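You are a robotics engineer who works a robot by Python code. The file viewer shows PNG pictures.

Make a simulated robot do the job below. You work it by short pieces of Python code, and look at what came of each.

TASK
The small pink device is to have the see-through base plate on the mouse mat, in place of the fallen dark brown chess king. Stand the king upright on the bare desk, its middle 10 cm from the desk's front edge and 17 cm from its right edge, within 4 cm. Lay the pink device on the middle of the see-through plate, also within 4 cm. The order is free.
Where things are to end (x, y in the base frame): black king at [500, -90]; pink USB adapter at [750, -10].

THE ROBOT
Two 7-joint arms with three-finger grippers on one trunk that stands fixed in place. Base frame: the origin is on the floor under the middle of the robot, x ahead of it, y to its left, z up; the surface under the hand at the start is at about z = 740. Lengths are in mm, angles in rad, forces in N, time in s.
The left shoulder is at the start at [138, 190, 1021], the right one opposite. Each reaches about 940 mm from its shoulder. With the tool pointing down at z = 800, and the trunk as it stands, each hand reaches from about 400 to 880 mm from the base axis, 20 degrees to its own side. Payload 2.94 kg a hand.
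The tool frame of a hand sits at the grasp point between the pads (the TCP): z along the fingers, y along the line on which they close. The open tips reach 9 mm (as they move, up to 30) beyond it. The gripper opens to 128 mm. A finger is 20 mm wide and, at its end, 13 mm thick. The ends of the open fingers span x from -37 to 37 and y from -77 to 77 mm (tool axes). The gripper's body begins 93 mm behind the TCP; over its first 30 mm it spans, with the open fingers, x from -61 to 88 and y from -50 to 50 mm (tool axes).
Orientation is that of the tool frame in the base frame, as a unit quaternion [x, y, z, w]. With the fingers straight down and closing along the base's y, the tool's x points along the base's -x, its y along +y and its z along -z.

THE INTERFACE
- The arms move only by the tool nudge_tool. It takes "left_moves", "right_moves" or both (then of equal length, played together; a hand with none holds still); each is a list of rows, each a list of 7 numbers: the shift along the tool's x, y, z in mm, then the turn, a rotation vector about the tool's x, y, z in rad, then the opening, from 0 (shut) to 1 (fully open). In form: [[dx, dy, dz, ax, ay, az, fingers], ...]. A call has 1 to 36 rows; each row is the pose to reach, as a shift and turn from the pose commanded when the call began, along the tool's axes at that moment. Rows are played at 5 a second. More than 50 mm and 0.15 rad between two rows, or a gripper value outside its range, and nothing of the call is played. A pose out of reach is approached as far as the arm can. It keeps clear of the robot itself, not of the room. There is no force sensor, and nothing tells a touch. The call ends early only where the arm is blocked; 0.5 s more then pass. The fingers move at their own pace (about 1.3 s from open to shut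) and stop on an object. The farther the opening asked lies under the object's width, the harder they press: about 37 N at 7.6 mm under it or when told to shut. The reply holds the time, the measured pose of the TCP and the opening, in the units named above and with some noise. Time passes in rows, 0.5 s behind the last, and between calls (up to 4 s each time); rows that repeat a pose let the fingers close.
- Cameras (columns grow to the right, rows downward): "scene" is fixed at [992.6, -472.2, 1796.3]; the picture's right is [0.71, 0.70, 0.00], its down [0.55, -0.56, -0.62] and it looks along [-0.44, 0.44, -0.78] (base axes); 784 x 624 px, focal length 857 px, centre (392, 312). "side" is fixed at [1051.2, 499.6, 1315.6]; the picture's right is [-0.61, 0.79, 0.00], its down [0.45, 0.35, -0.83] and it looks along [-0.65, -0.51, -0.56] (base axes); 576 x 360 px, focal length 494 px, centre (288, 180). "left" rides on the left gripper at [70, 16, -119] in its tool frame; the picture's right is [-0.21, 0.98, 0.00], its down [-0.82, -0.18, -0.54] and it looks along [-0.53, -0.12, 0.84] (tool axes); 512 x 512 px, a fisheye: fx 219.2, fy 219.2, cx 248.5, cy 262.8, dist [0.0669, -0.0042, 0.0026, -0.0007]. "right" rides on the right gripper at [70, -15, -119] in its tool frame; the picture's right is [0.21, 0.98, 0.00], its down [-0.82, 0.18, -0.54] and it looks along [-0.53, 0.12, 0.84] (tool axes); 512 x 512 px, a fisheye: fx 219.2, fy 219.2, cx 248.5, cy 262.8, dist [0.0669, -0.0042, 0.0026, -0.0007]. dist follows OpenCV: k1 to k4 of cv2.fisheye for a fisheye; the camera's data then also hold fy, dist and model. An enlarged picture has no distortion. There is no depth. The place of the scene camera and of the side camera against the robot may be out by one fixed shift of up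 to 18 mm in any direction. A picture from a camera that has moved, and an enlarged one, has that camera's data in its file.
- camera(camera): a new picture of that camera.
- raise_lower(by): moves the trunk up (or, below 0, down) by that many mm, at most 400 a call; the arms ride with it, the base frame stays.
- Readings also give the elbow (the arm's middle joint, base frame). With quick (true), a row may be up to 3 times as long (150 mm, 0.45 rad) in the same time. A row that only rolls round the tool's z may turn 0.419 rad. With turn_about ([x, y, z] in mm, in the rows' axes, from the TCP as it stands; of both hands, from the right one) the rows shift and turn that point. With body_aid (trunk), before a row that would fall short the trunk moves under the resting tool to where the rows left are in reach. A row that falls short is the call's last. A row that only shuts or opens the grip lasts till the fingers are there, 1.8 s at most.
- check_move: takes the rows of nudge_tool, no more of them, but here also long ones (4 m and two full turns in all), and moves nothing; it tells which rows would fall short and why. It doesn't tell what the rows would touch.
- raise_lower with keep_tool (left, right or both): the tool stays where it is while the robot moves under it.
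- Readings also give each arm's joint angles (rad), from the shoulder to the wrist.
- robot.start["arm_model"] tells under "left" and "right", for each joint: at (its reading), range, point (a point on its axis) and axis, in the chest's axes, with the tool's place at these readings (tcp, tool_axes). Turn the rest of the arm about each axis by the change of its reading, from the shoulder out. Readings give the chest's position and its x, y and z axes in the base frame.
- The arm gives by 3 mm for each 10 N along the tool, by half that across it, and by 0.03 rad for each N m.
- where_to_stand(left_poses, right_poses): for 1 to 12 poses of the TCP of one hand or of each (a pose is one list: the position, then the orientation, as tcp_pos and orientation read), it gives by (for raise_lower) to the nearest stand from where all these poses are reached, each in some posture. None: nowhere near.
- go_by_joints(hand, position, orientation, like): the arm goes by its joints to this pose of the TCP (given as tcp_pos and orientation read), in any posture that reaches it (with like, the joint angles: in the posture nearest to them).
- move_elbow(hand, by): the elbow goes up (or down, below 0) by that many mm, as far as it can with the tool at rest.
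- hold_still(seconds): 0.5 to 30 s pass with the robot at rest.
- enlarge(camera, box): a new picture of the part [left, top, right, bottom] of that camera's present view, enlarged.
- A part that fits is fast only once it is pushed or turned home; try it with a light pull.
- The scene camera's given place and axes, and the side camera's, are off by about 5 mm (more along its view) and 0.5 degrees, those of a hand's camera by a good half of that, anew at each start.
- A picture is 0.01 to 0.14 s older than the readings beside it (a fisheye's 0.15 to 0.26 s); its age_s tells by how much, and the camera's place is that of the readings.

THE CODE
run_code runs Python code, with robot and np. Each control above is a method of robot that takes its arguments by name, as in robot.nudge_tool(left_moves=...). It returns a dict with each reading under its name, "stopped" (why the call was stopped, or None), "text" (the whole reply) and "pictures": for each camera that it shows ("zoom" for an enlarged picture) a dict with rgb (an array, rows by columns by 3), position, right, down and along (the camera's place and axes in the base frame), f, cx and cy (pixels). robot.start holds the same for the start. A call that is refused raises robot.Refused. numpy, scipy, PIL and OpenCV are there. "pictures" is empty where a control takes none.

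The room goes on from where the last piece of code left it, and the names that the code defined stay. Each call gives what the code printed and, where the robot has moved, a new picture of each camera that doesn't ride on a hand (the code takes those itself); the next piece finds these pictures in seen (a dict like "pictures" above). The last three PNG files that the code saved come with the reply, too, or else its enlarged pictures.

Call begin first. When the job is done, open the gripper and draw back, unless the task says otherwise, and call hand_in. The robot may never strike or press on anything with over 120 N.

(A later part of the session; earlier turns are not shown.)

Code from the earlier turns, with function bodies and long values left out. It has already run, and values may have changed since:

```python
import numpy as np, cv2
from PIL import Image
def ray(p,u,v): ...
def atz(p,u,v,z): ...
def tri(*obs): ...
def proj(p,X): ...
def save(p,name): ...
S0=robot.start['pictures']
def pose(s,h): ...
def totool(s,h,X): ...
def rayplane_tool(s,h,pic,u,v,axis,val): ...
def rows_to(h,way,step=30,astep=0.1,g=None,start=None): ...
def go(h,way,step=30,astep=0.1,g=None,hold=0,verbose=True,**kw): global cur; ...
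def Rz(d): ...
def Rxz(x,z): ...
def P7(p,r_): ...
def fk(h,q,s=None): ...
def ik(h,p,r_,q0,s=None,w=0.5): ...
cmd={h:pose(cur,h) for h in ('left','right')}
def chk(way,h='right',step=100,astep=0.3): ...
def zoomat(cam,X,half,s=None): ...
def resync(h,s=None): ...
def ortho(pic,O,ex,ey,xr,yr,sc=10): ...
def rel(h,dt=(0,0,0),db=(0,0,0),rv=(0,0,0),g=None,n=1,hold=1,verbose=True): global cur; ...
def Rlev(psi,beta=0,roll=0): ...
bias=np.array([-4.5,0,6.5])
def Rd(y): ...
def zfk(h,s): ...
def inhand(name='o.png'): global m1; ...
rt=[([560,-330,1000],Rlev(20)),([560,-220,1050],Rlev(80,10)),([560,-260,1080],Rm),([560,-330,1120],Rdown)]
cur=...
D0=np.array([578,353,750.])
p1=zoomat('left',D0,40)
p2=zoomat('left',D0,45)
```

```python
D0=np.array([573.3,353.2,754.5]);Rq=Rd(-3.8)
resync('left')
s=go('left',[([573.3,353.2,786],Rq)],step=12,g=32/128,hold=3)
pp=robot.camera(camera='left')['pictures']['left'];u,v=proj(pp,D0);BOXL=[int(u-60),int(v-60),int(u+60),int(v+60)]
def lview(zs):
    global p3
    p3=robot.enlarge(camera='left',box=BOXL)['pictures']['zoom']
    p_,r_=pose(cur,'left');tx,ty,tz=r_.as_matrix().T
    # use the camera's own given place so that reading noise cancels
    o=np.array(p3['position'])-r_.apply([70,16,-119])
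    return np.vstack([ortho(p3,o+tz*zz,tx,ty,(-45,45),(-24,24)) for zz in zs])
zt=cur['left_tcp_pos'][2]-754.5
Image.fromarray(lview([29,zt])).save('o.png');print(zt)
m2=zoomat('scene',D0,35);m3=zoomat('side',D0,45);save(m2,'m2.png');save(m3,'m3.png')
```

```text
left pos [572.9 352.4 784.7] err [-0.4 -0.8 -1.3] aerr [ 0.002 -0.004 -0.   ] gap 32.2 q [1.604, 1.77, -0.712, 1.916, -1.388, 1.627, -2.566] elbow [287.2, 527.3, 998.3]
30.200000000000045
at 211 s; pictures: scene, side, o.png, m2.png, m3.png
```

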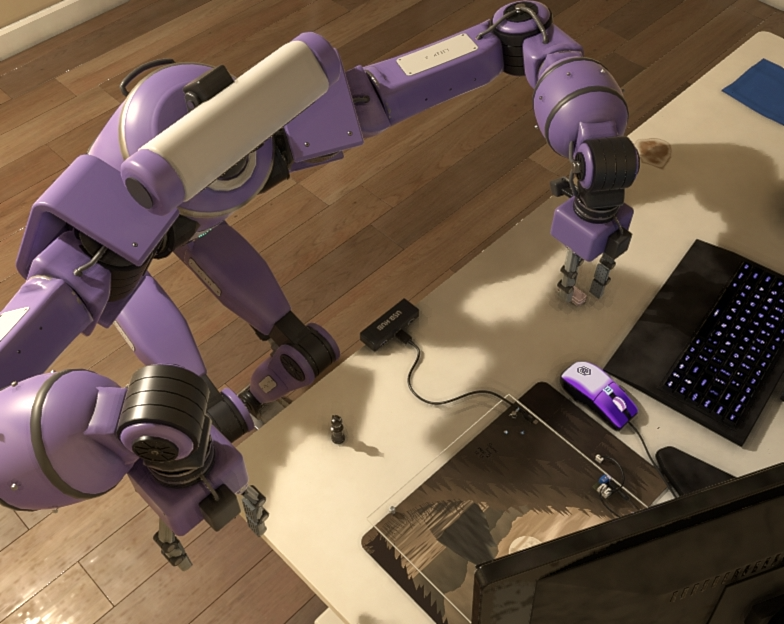

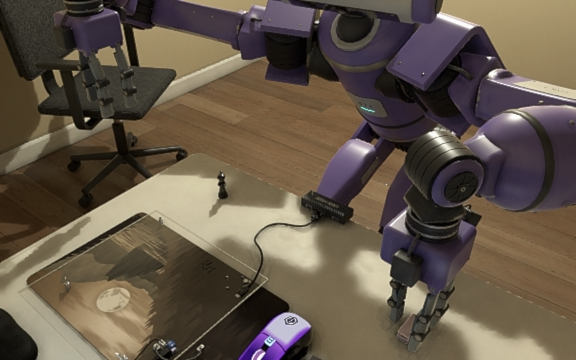

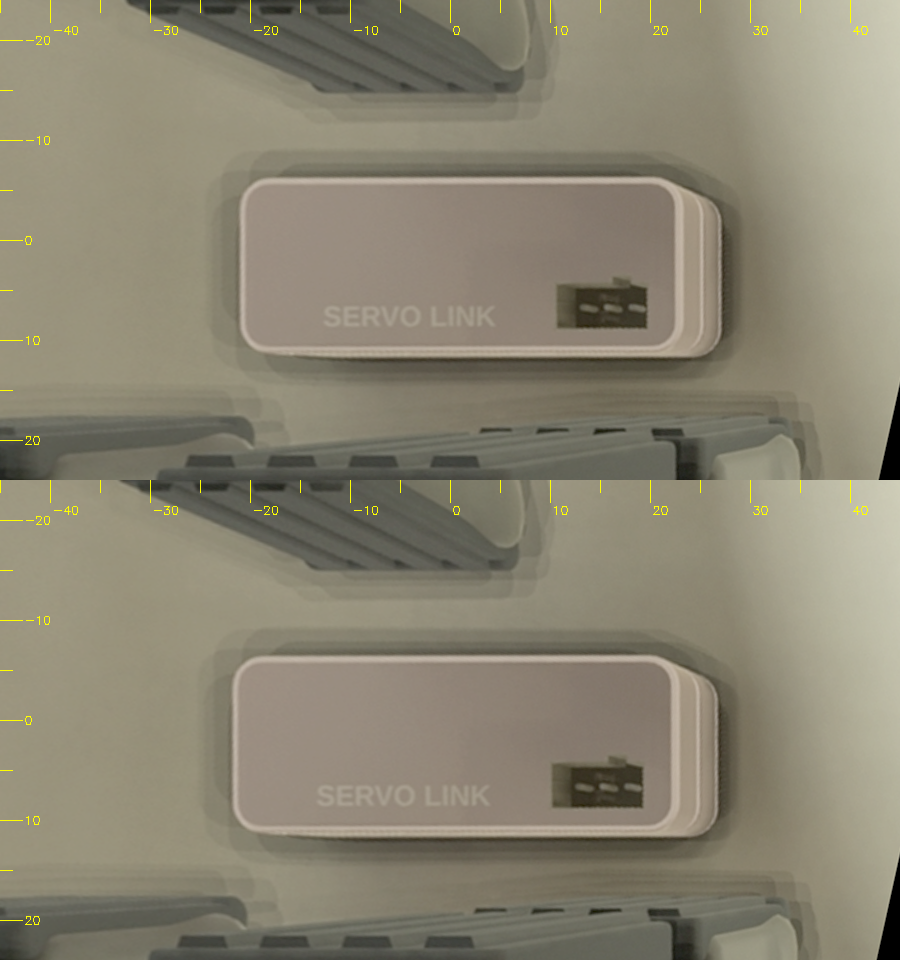

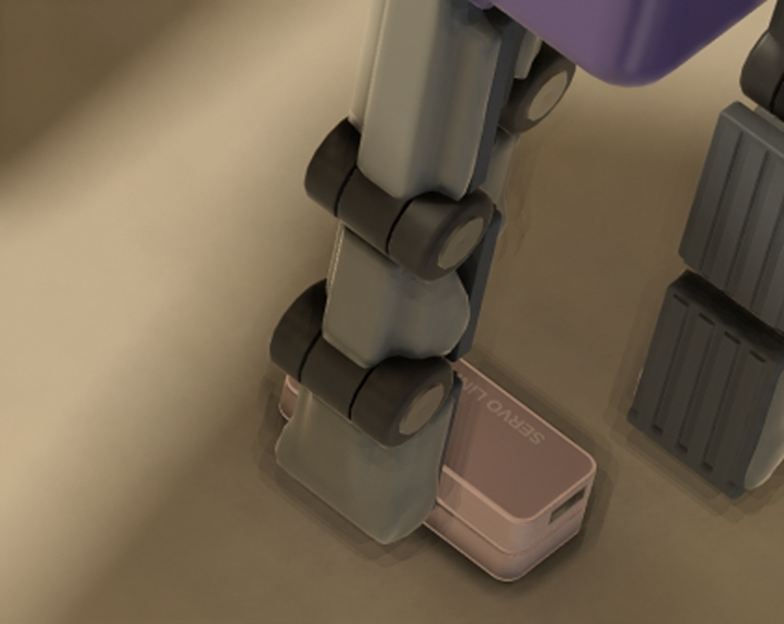

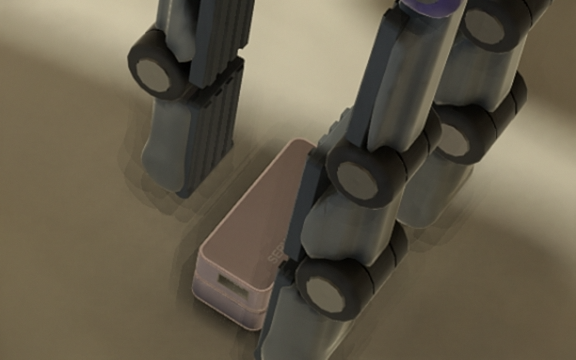

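```python
s=cur
for zz in (35.5,):
    print('scene finger tip',[rayplane_tool(s,'left',m2,u,v,2,zz) for u,v in [(629,420),(738,497)]])
    print('scene device end top edge',[rayplane_tool(s,'left',m2,u,v,2,zz+1.5) for u,v in [(590,478),(545,513)]],'side edge',rayplane_tool(s,'left',m2,470,489,2,zz+1.5))
    print('side thumb tip',[rayplane_tool(s,'left',m3,u,v,2,zz) for u,v in [(186,196),(234,142)]])
    print('side device ends',[rayplane_tool(s,'left',m3,u,v,2,zz+1.5) for u,v in [(212,266),(250,287),(303,139)]],'side edge',rayplane_tool(s,'left',m3,245,192,2,zz+1.5))
```

```text
scene finger tip [array([-31.9,  15.5,  35.5]), array([-51.4,  16. ,  35.5])]
scene device end top edge [array([-34.6,   4.3,  37. ]), array([-34.6,  -5.4,  37. ])] side edge [-24.6 -10.   37. ]
side thumb tip [array([-14.5, -16.9,  35.5]), array([  6.1, -16.9,  35.5])]
side device ends [array([-26.1,  -3.1,  37. ]), array([-25.5,   6. ,  37. ]), array([18.6, -6.1, 37. ])] side edge [-3.5 -8.1 37. ]
at 211 s; pictures: none, as the robot has not moved
```

```python
rel('left',dt=(2.8,1.1,0),hold=1)
rel('left',dt=(0,0,13),n=4,hold=2,g=27/128)
zt=cur['left_tcp_pos'][2]-753.5
Image.fromarray(lview([28.5,zt])).save('o.png');print(zt,zfk('left',cur))
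m2=zoomat('scene',D0,35);m3=zoomat('side',D0,45);save(m2,'m2.png');save(m3,'m3.png')
```

```text
[570.5 354.2 783.8] moved [-2.4  1.8 -0.9] asked [-2.7  1.3 -0. ] rot [-0.002   0.0001 -0.002 ] gap 32.2 None
[572.6 352.7 770.9] moved [  2.1  -1.5 -12.9] asked [  0.1  -0.  -13. ] rot [-0.0038  0.0061  0.    ] gap 26.7 None
17.399999999999977 [573.28321609 353.14286871 770.70544417]
at 213 s; pictures: scene, side, o.png, m2.png, m3.png
```

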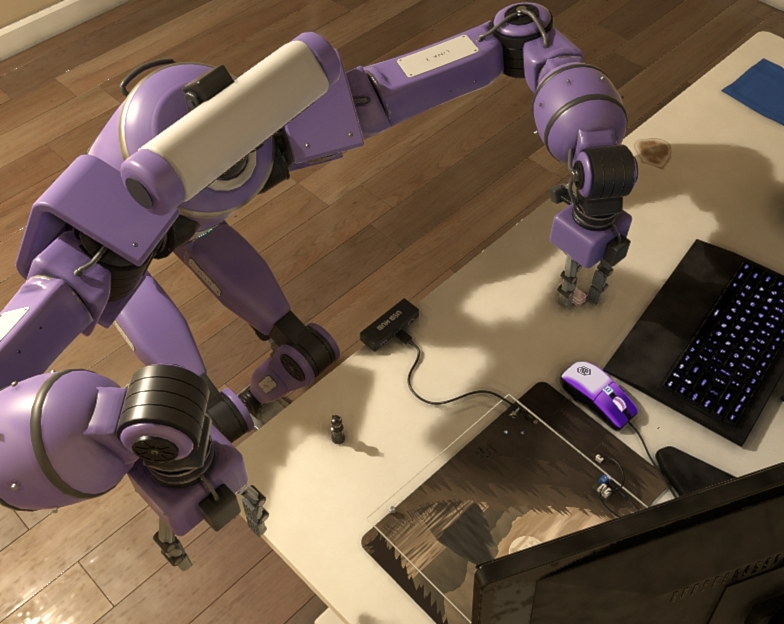

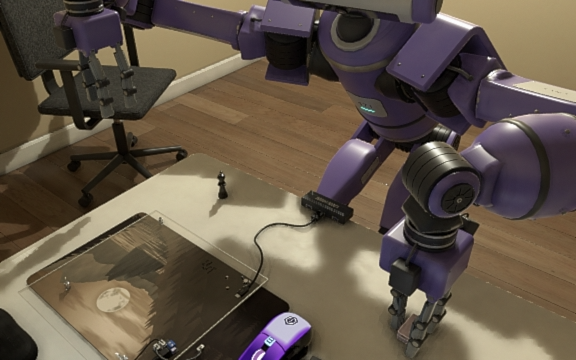

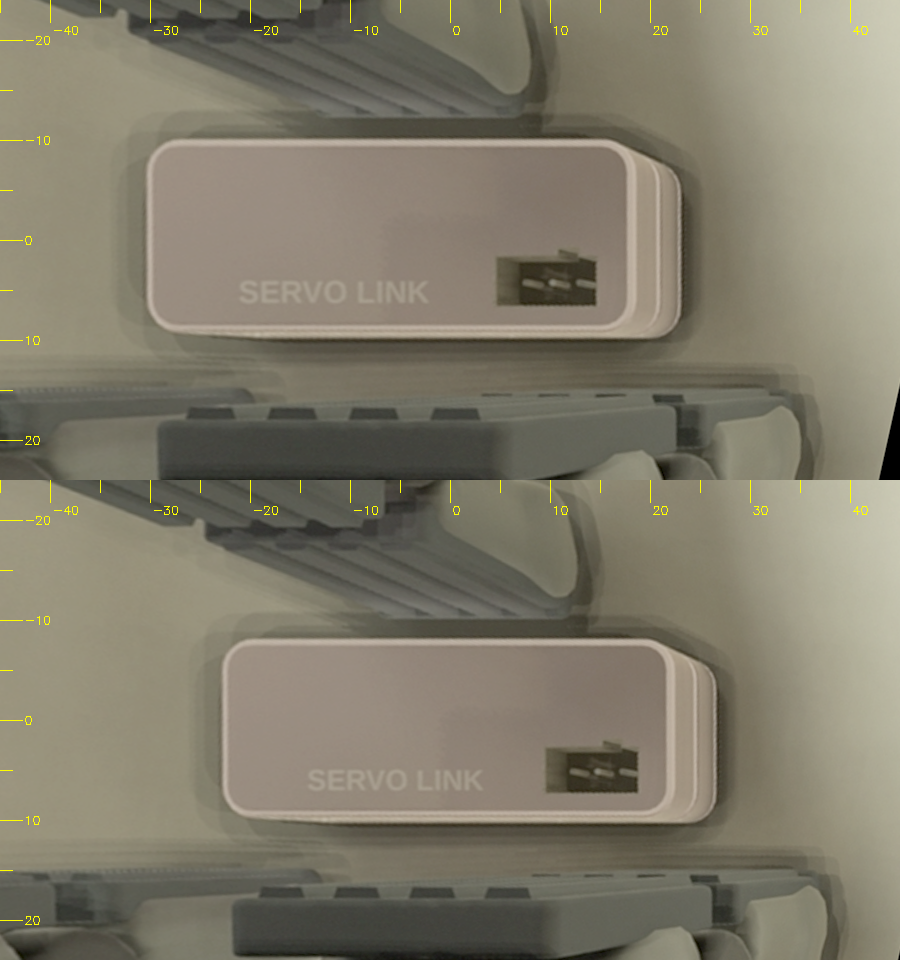

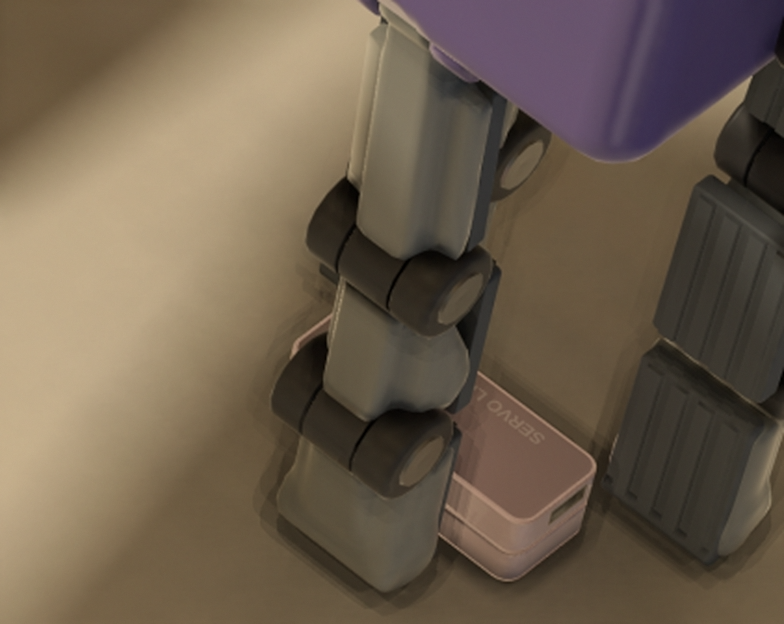

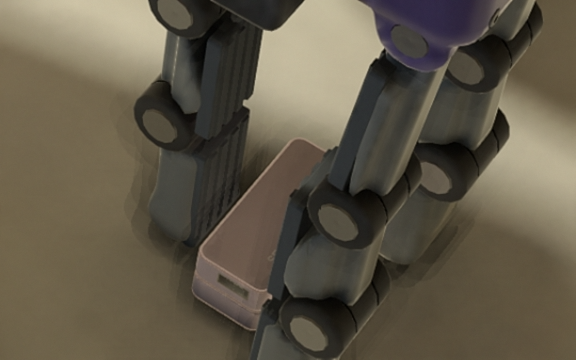

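```python
def devoff(fs,ft):
    s=cur
    zz=35.5;zd=zz+3.5-(784.7-cur['left_tcp_pos'][2])
    f=np.mean([rayplane_tool(s,'left',m2,u,v,2,zz) for u,v in fs],0)
    e=np.mean([rayplane_tool(s,'left',m2,u,v,2,zd) for u,v in [(590,478),(545,513)]],0)
    sd=rayplane_tool(s,'left',m2,470,489,2,zd)
    g=cur['left_finger_gap']/2
    print('scene centre',e[0]-f[0]-27.1+22.5,sd[1]-f[1]+g+8.9)
    f=np.mean([rayplane_tool(s,'left',m3,u,v,2,zz) for u,v in ft],0)
    e=[rayplane_tool(s,'left',m3,u,v,2,zd) for u,v in [(212,266),(250,287),(303,139)]]
    sd=rayplane_tool(s,'left',m3,245,192,2,zd)
    print('side centre',((e[0][0]+e[1][0])/2+e[2][0]+0.6)/2-f[0],sd[1]-f[1]-g+8.9)
devoff([(610,480),(715,562)],[(193,246),(241,191)])
rel('left',dt=(2.2,-0.5,0),hold=2)
zt=17.4
Image.fromarray(lview([zt])).save('o.png');print(zfk('left',cur))
m2=zoomat('scene',D0,35);m3=zoomat('side',D0,45);save(m2,'m2.png');save(m3,'m3.png')
```

```text
scene centre 3.1999999999999957 -1.3500000000000014
side centre 2.4750000000000005 -0.1999999999999993
[569.6 352.7 771. ] moved [-3.   0.   0.1] asked [-2.2 -0.4  0. ] rot [0.0001 0.002  0.    ] gap 26.7 None
[571.08569435 353.61723431 771.25365913]
at 213 s; pictures: scene, side, o.png, m2.png, m3.png
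```

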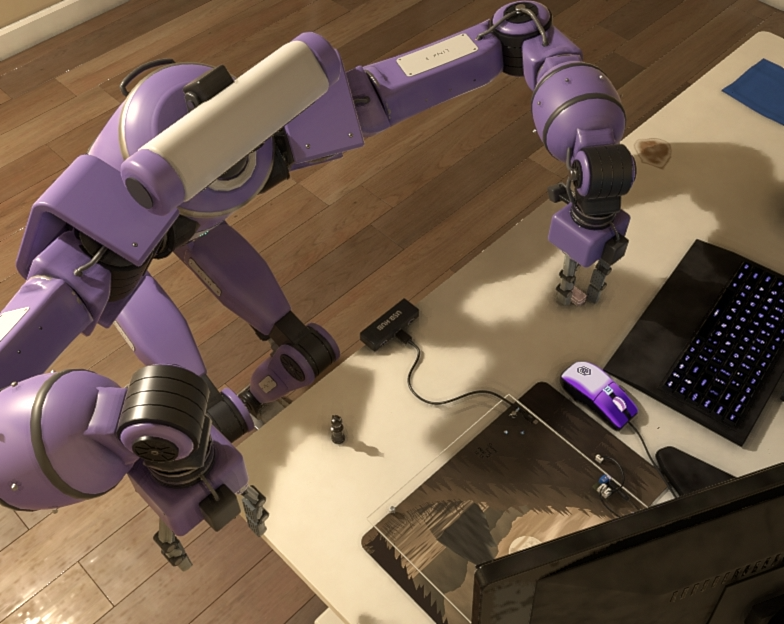

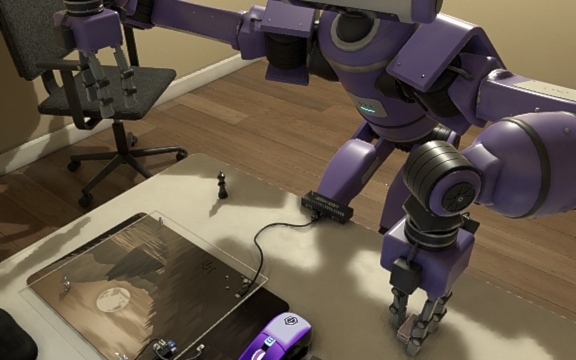

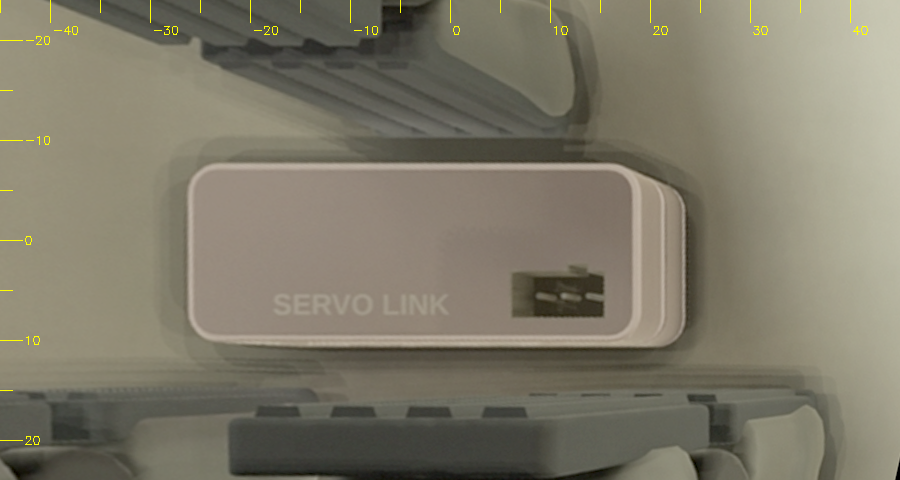

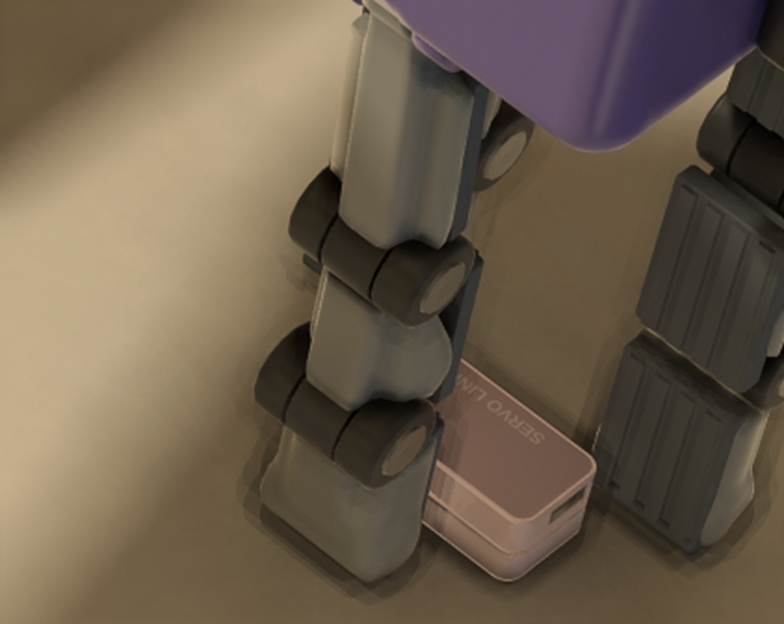

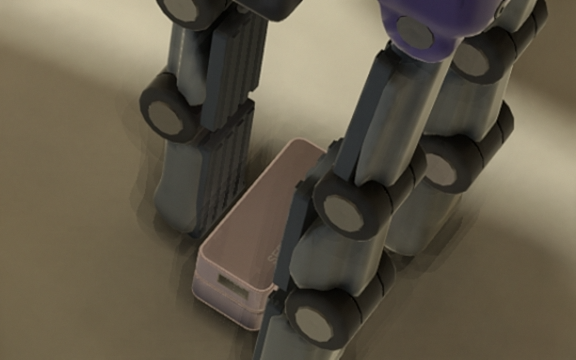

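```python
rel('left',g=20/128,hold=2)
rel('left',g=13/128,hold=4)
i0=lview([17.4]);zgrip=cur['left_tcp_pos'][2]
rel('left',db=(0,0,15),n=4,hold=2)
cur=robot.hold_still(seconds=4);print(cur['left_finger_gap'])
i1=lview([17.4])
Image.fromarray(np.vstack([i0,i1])).save('o.png')
m2=zoomat('scene',D0+[0,0,15],35);m3=zoomat('side',D0+[0,0,15],45);save(m2,'m2.png');save(m3,'m3.png')
```

```text
[569.6 352.4 771.3] moved [ 0.  -0.3  0.3] asked [0. 0. 0.] rot [0. 0. 0.] gap 19.7 None
[569.6 352.4 771.3] moved [0. 0. 0.] asked [0. 0. 0.] rot [0. 0. 0.] gap 18.1 None
[568.7 352.6 785.8] moved [-0.9  0.2 14.5] asked [-0. -0. 15.] rot [ 0.002  -0.0001  0.    ] gap 18.1 None
18.1
at 222 s; pictures: scene, side, o.png, m2.png, m3.png
```

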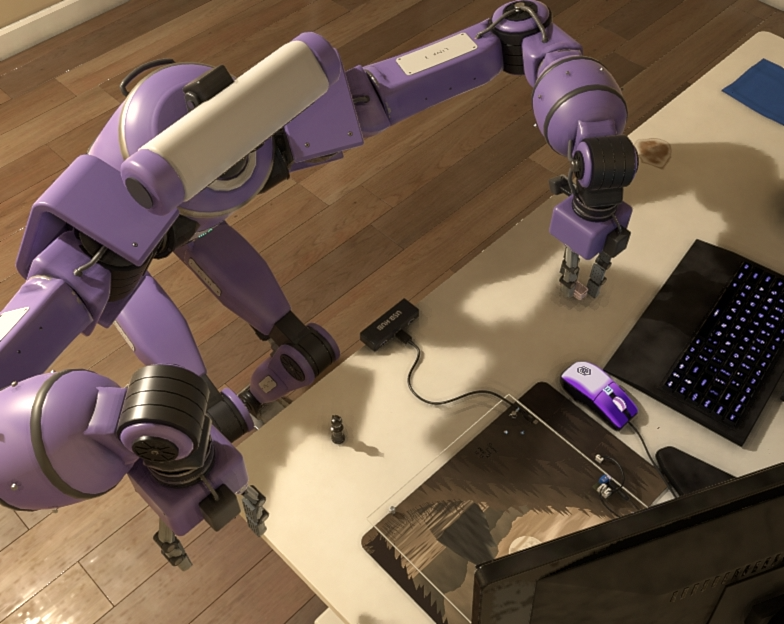

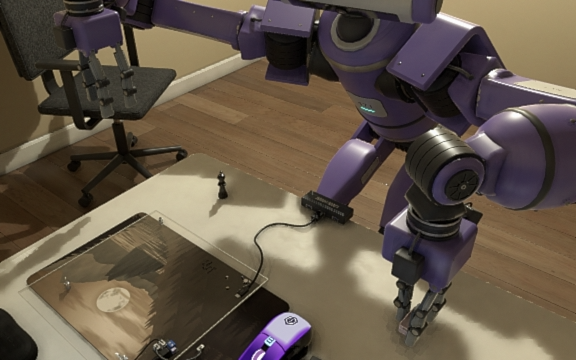

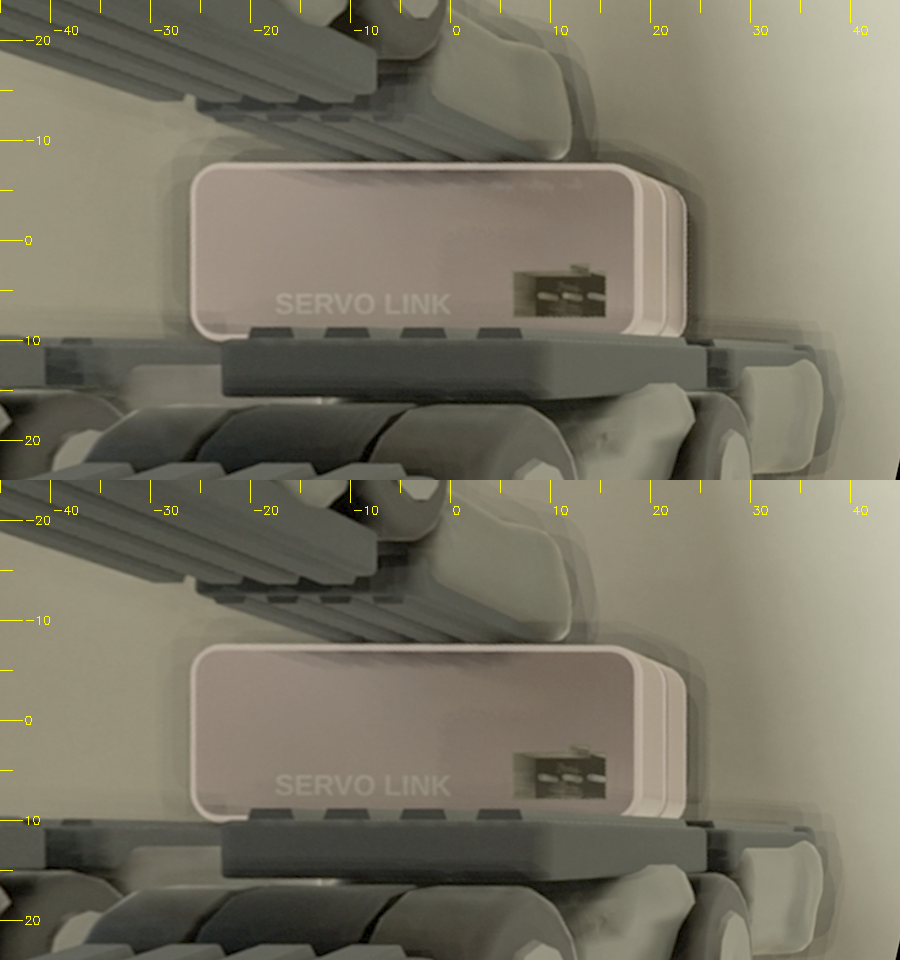

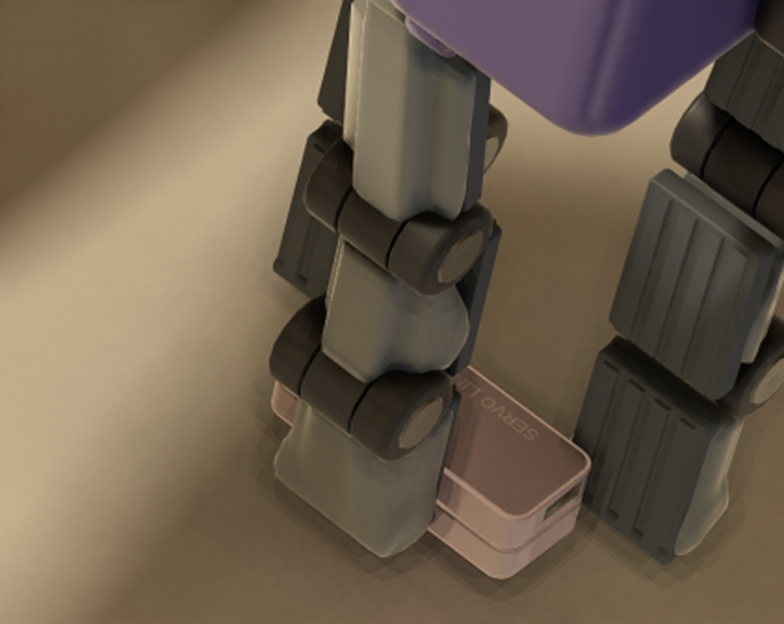

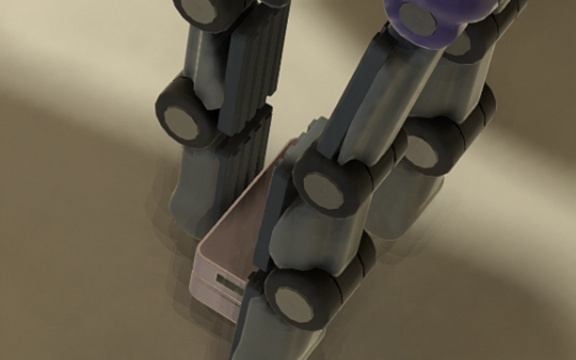

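```python
resync('left');Rq=cmd['left'][1]
rt=[([570,350,815],Rq),([575,110,815],Rq),([752,-11,815],Rq)]
chk(rt+[([752,-11,780],Rq)],h='left',step=30)
for w in rt:
    s=go('left',[w],step=12,hold=1)
    if s['stopped'] or s['left_finger_gap']<17: break
Image.fromarray(lview([17.4])).save('o.png')
m2=zoomat('scene',[752,-11,760],110);m3=zoomat('side',[752,-11,760],120);save(m2,'m2.png');save(m3,'m3.png')
```

```text
20 every row is in reach
left pos [569.8 349.1 815.1] err [-0.2 -0.9  0.1] aerr [0. 0. 0.] gap 18.1 q [1.681, 1.763, -0.716, 1.902, -1.36, 1.705, -2.555] elbow [287.1, 524.0, 1003.0]
left pos [573.4 108.8 815.6] err [-1.6 -1.2  0.6] aerr [-0.    -0.004 -0.   ] gap 18.1 q [2.121, 1.232, -1.012, 1.988, -1.414, 1.785, -1.937] elbow [450.9, 412.4, 977.8]
left pos [750.9 -10.4 815. ] err [-1.1  0.6  0. ] aerr [-0.    -0.004 -0.   ] gap 18.1 q [2.321, 0.709, -1.19, 1.089, -1.581, 1.763, -2.307] elbow [519.8, 230.1, 988.9]
at 232 s; pictures: scene, side, o.png, m2.png, m3.png
```

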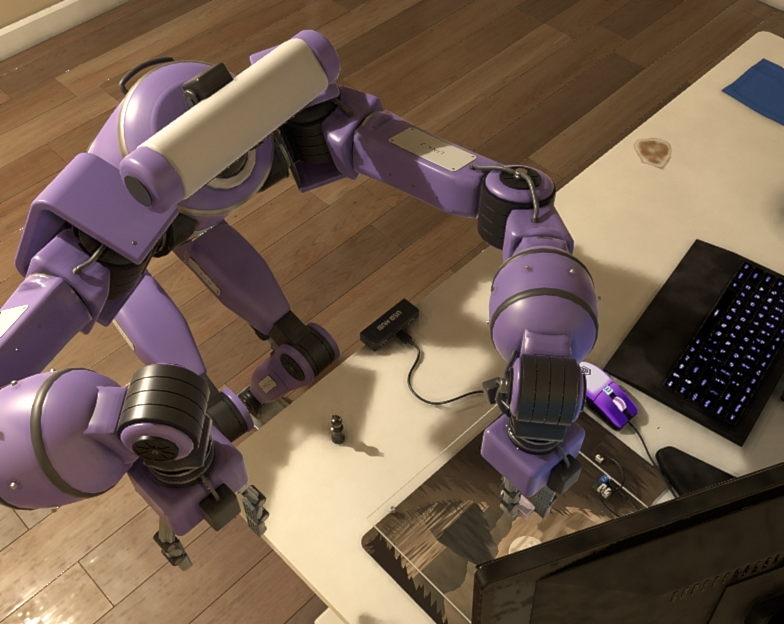

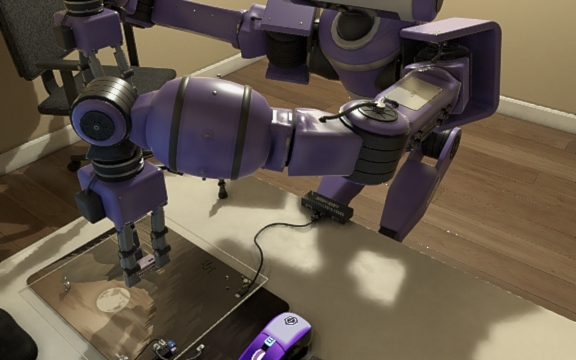

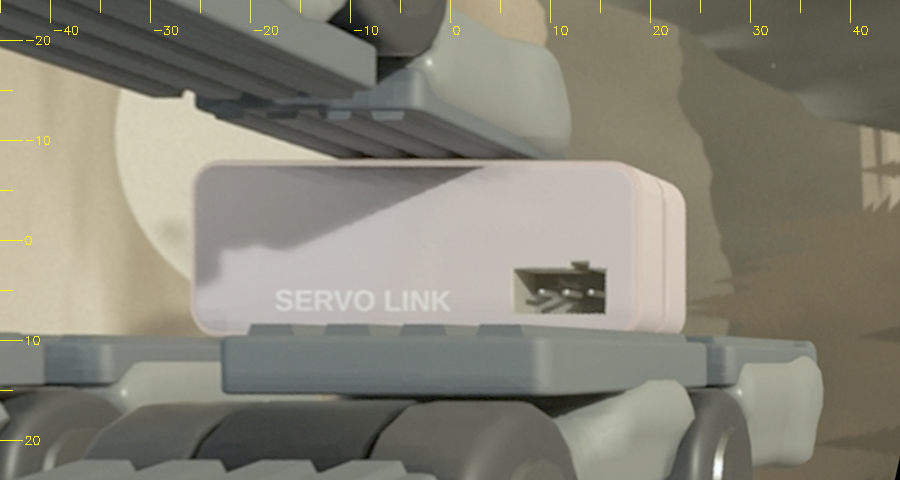

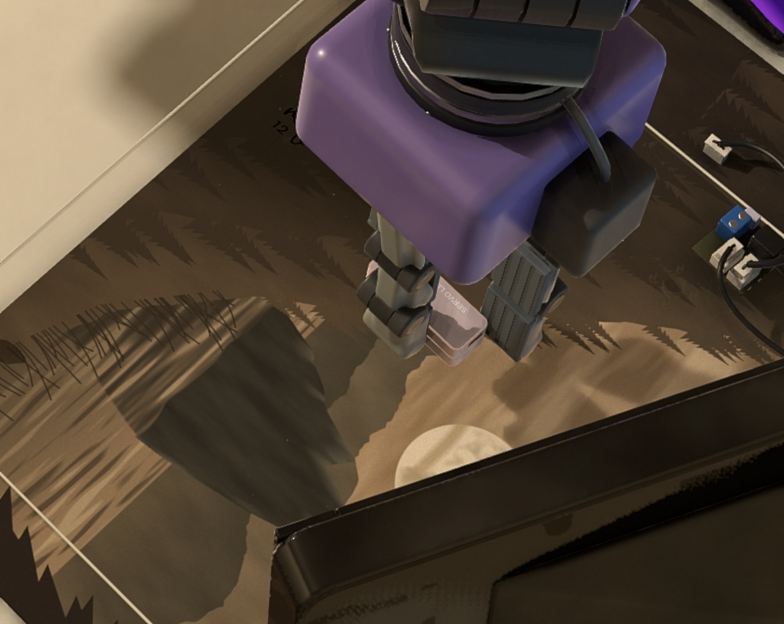

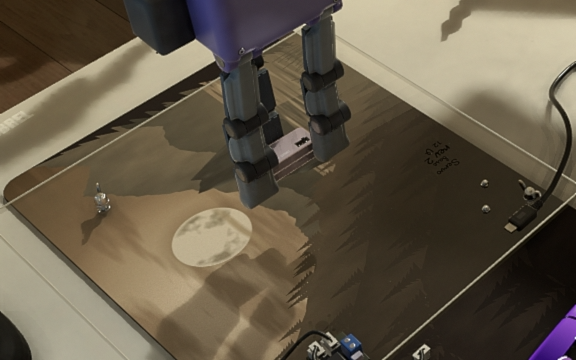

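```python
zc=815.0
rel('left',db=(0,0,-28),n=7,hold=2);zc-=28
for i in range(6):
    s=rel('left',db=(0,0,-1.2),hold=1);zc-=1.2
    print('   nominal',round(zc,1),zfk('left',s).round(1),s['left_joint angles'])
    if s['stopped'] or s['left_tcp_pos'][2]-zc>2.2: break
m3=zoomat('side',[752,-11,760],40);m2=zoomat('scene',[752,-11,760],40)
```

```text
[752.5 -11.8 786.5] moved [  1.6  -1.4 -28.5] asked [ -0.  -0. -28.] rot [ 0.      0.     -0.0001] gap 18.1 None
[751.7 -10.2 786.3] moved [-0.8  1.6 -0.2] asked [ 0.   0.  -1.2] rot [0. 0. 0.] gap 18.1 None
   nominal 785.8 [750.8  -9.7 787. ] [2.278, 0.71, -1.201, 1.112, -1.599, 1.723, -2.3]
[752.7 -11.8 785.2] moved [ 1.  -1.6 -1.1] asked [ 0.   0.  -1.2] rot [0. 0. 0.] gap 18.1 None
   nominal 784.6 [751.4 -11.1 785.5] [2.278, 0.705, -1.203, 1.105, -1.599, 1.721, -2.304]
[752.1 -10.8 784.2] moved [-0.6  1.  -1. ] asked [ 0.   0.  -1.2] rot [0. 0. 0.] gap 18.1 None
   nominal 783.4 [751.6 -10.2 784.6] [2.276, 0.707, -1.203, 1.107, -1.6, 1.719, -2.302]
[751.4 -11.8 781.9] moved [-0.7 -1.  -2.3] asked [ 0.   0.  -1.2] rot [0. 0. 0.] gap 18.1 None
   nominal 782.2 [750.6 -12.1 783.2] [2.274, 0.705, -1.203, 1.11, -1.6, 1.717, -2.299]
[751.7 -12.4 781.4] moved [ 0.3 -0.6 -0.5] asked [ 0.   0.  -1.2] rot [0. 0. 0.] gap 18.1 None
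   nominal 781.0 [750.9 -11.7 783.1] [2.274, 0.705, -1.203, 1.108, -1.6, 1.717, -2.3]
[751.7 -12.4 781.4] moved [0. 0. 0.] asked [ 0.   0.  -1.2] rot [0. 0. 0.] gap 18.1 None
   nominal 779.8 [751.2 -11.4 783.4] [2.274, 0.705, -1.203, 1.108, -1.602, 1.717, -2.3]
at 237 s; pictures: scene, side, 349_zoom.png, 351_zoom.png
```

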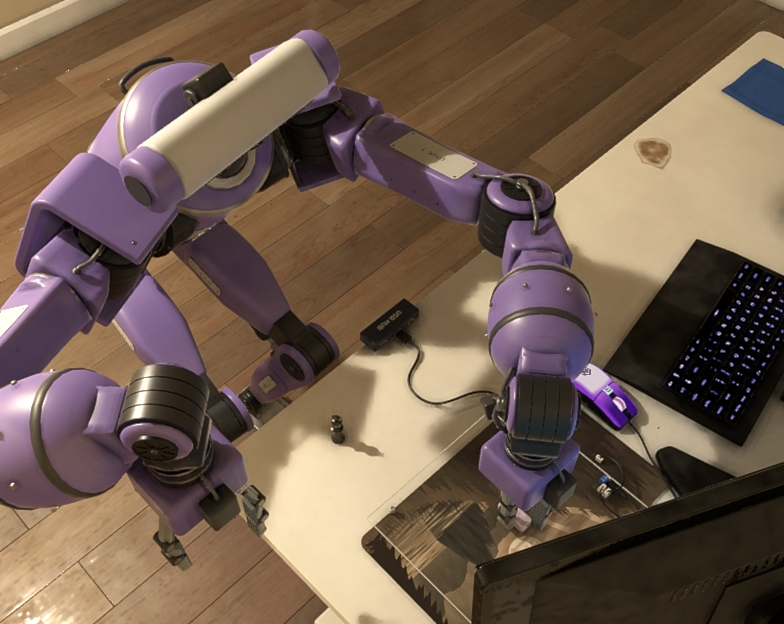

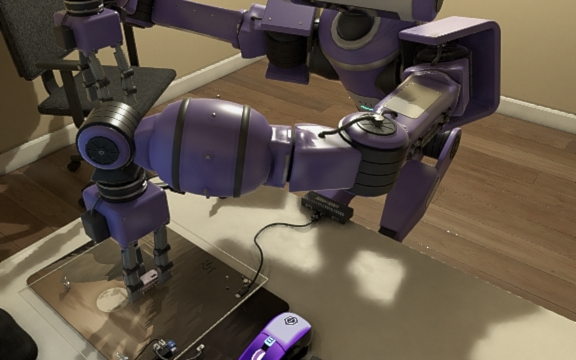

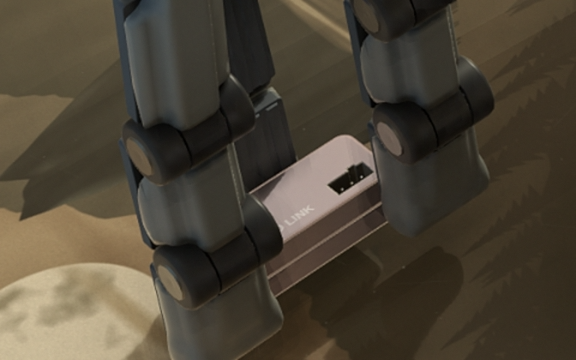

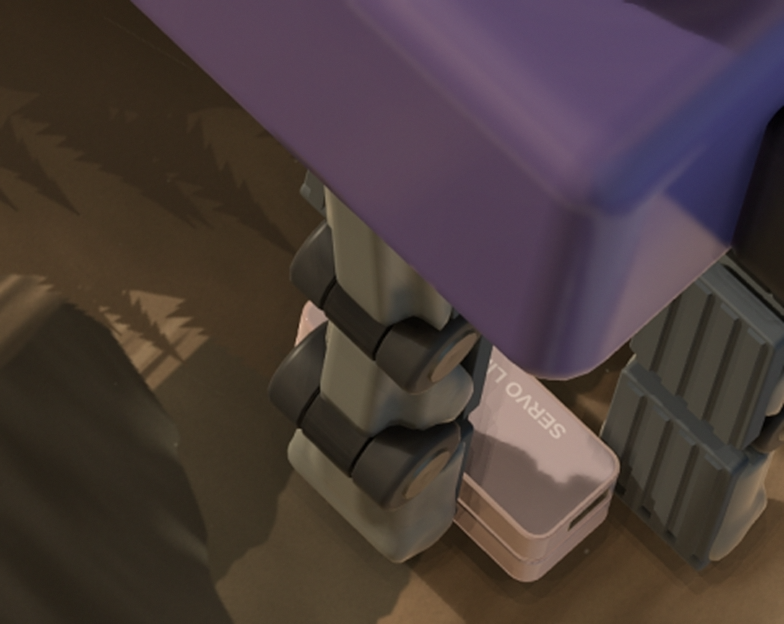

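```python
rel('left',db=(0,0,1.3),hold=1)
rel('left',g=27/128,hold=3)
rel('left',db=(0,0,80),n=7,hold=1)
resync('left')
s=go('left',[([735,0,880],Rq)],g=0.8,hold=3)
fl=zoomat('left',[752,-11,760],150)
s=go('left',[([620,150,920],Rq),([530,320,930],Rq)],step=25,g=1.0,hold=1)
rel('right',g=1.0,hold=1,verbose=False)
cur=robot.hold_still(seconds=3)
f2=zoomat('scene',[752,-11,760],35);f3=zoomat('side',[752,-11,760],40)
save(fl,'fl.png');save(f2,'m2.png');save(f3,'m3.png')
```

```text
[751.7 -12.5 781.4] moved [ 0.  -0.1  0. ] asked [ 0.  -0.   1.3] rot [0. 0. 0.] gap 18.1 None
[751.3 -11.  780.6] moved [-0.4  1.5 -0.8] asked [0. 0. 0.] rot [0. 0. 0.] gap 27.6 None
[751.2  -9.6 861.5] moved [-0.1  1.4 80.9] asked [ 0.  0. 80.] rot [-0.      0.      0.0001] gap 27.6 None
left pos [ 7.358e+02 -8.000e-01  8.777e+02] err [ 0.8 -0.8 -2.3] aerr [-0.004  0.002  0.002] gap 102.6 q [2.421, 0.754, -1.22, 1.112, -1.489, 1.827, -2.292] elbow [514.0, 236.3, 1029.0]
left pos [531.  319.1 931.4] err [ 1.  -0.9  1.4] aerr [-0.002  0.002  0.002] gap 127.4 q [2.295, 1.785, -1.065, 1.939, -1.183, 1.906, -2.429] elbow [288.2, 515.7, 1051.1]
at 250 s; pictures: scene, side, fl.png, m2.png, m3.png
```

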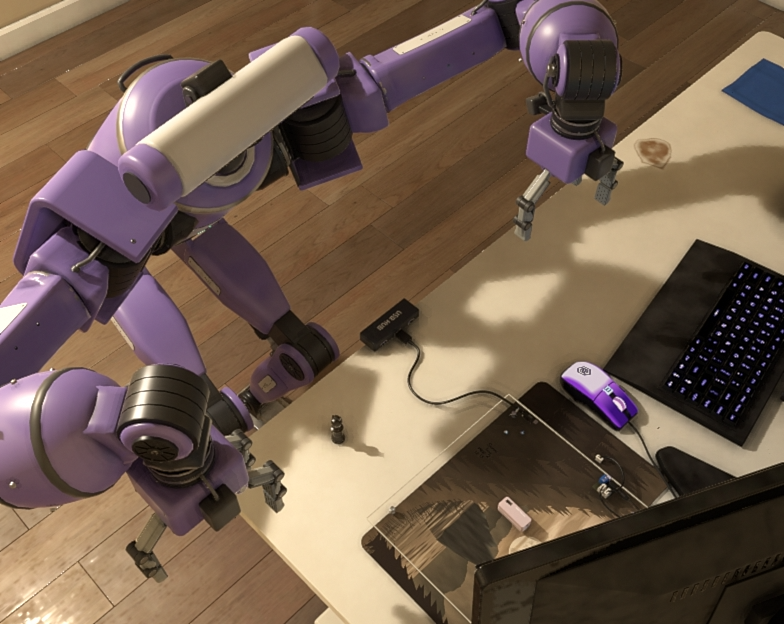

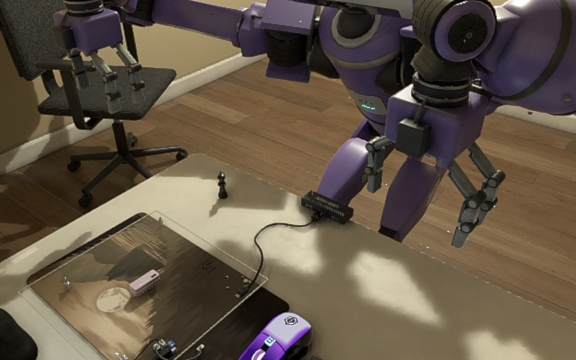

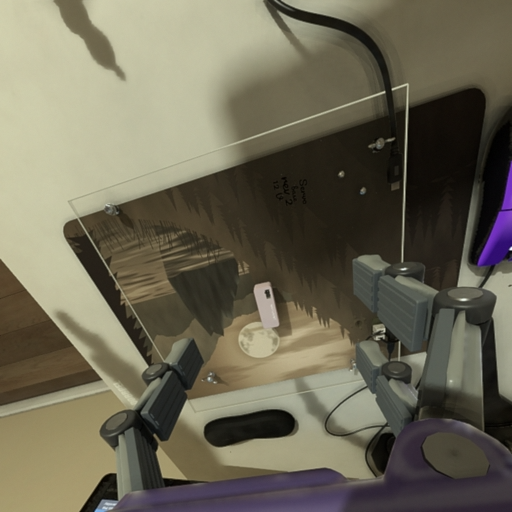

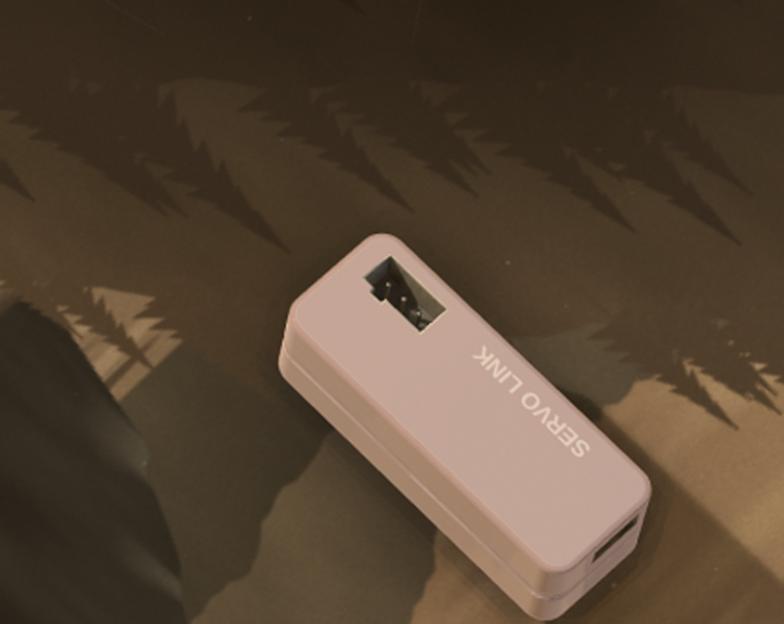

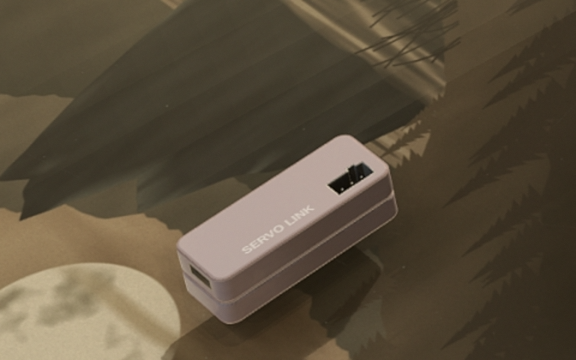

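```python
print('device top',tri((f2,470,400),(f3,284,194))[0]+bias)
cs=np.array([atz(fl,u,v,751) for u,v in [(69,202),(408,85),(195,411)]]);print('plate corners',cs.round(),'middle',((cs[1]+cs[2])/2).round(),'device',atz(fl,265,305,764).round())
sc=robot.camera(camera='scene')['pictures']['scene'];sd=robot.camera(camera='side')['pictures']['side']
print('king',tri((sc,338,436),(sd,223,195))[0]+bias)
A_=np.array(S0['scene']['rgb']).astype(np.uint8)[220:,300:];B_=np.array(sc['rgb']).astype(np.uint8)[220:,300:]
Image.fromarray(np.hstack([A_,B_])).save('cmp.png')
```

```text
device top [755.4 -10.8 765.1]
plate corners [[ 619. -149.  751.]
 [ 627.  133.  751.]
 [ 880. -155.  751.]] middle [754. -11. 751.] device [751. -11. 764.]
king [501.2 -88.2 744.1]
at 250 s; pictures: cmp.png
```

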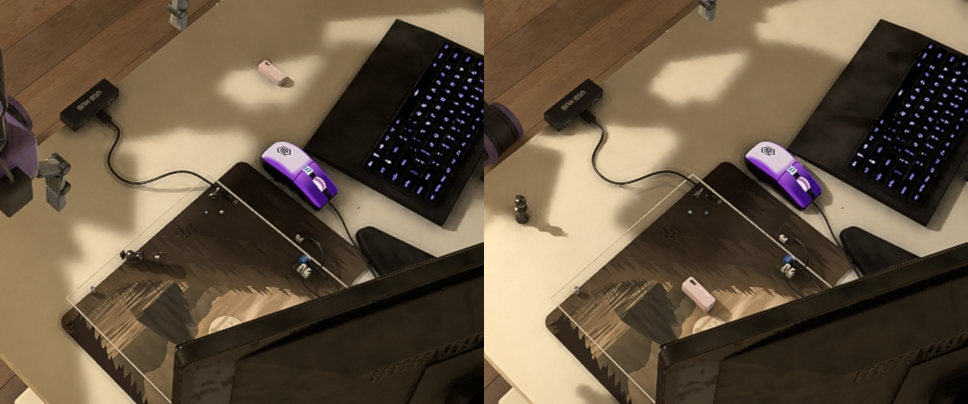

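Request:
hand_in()

```text
Handed in.
```

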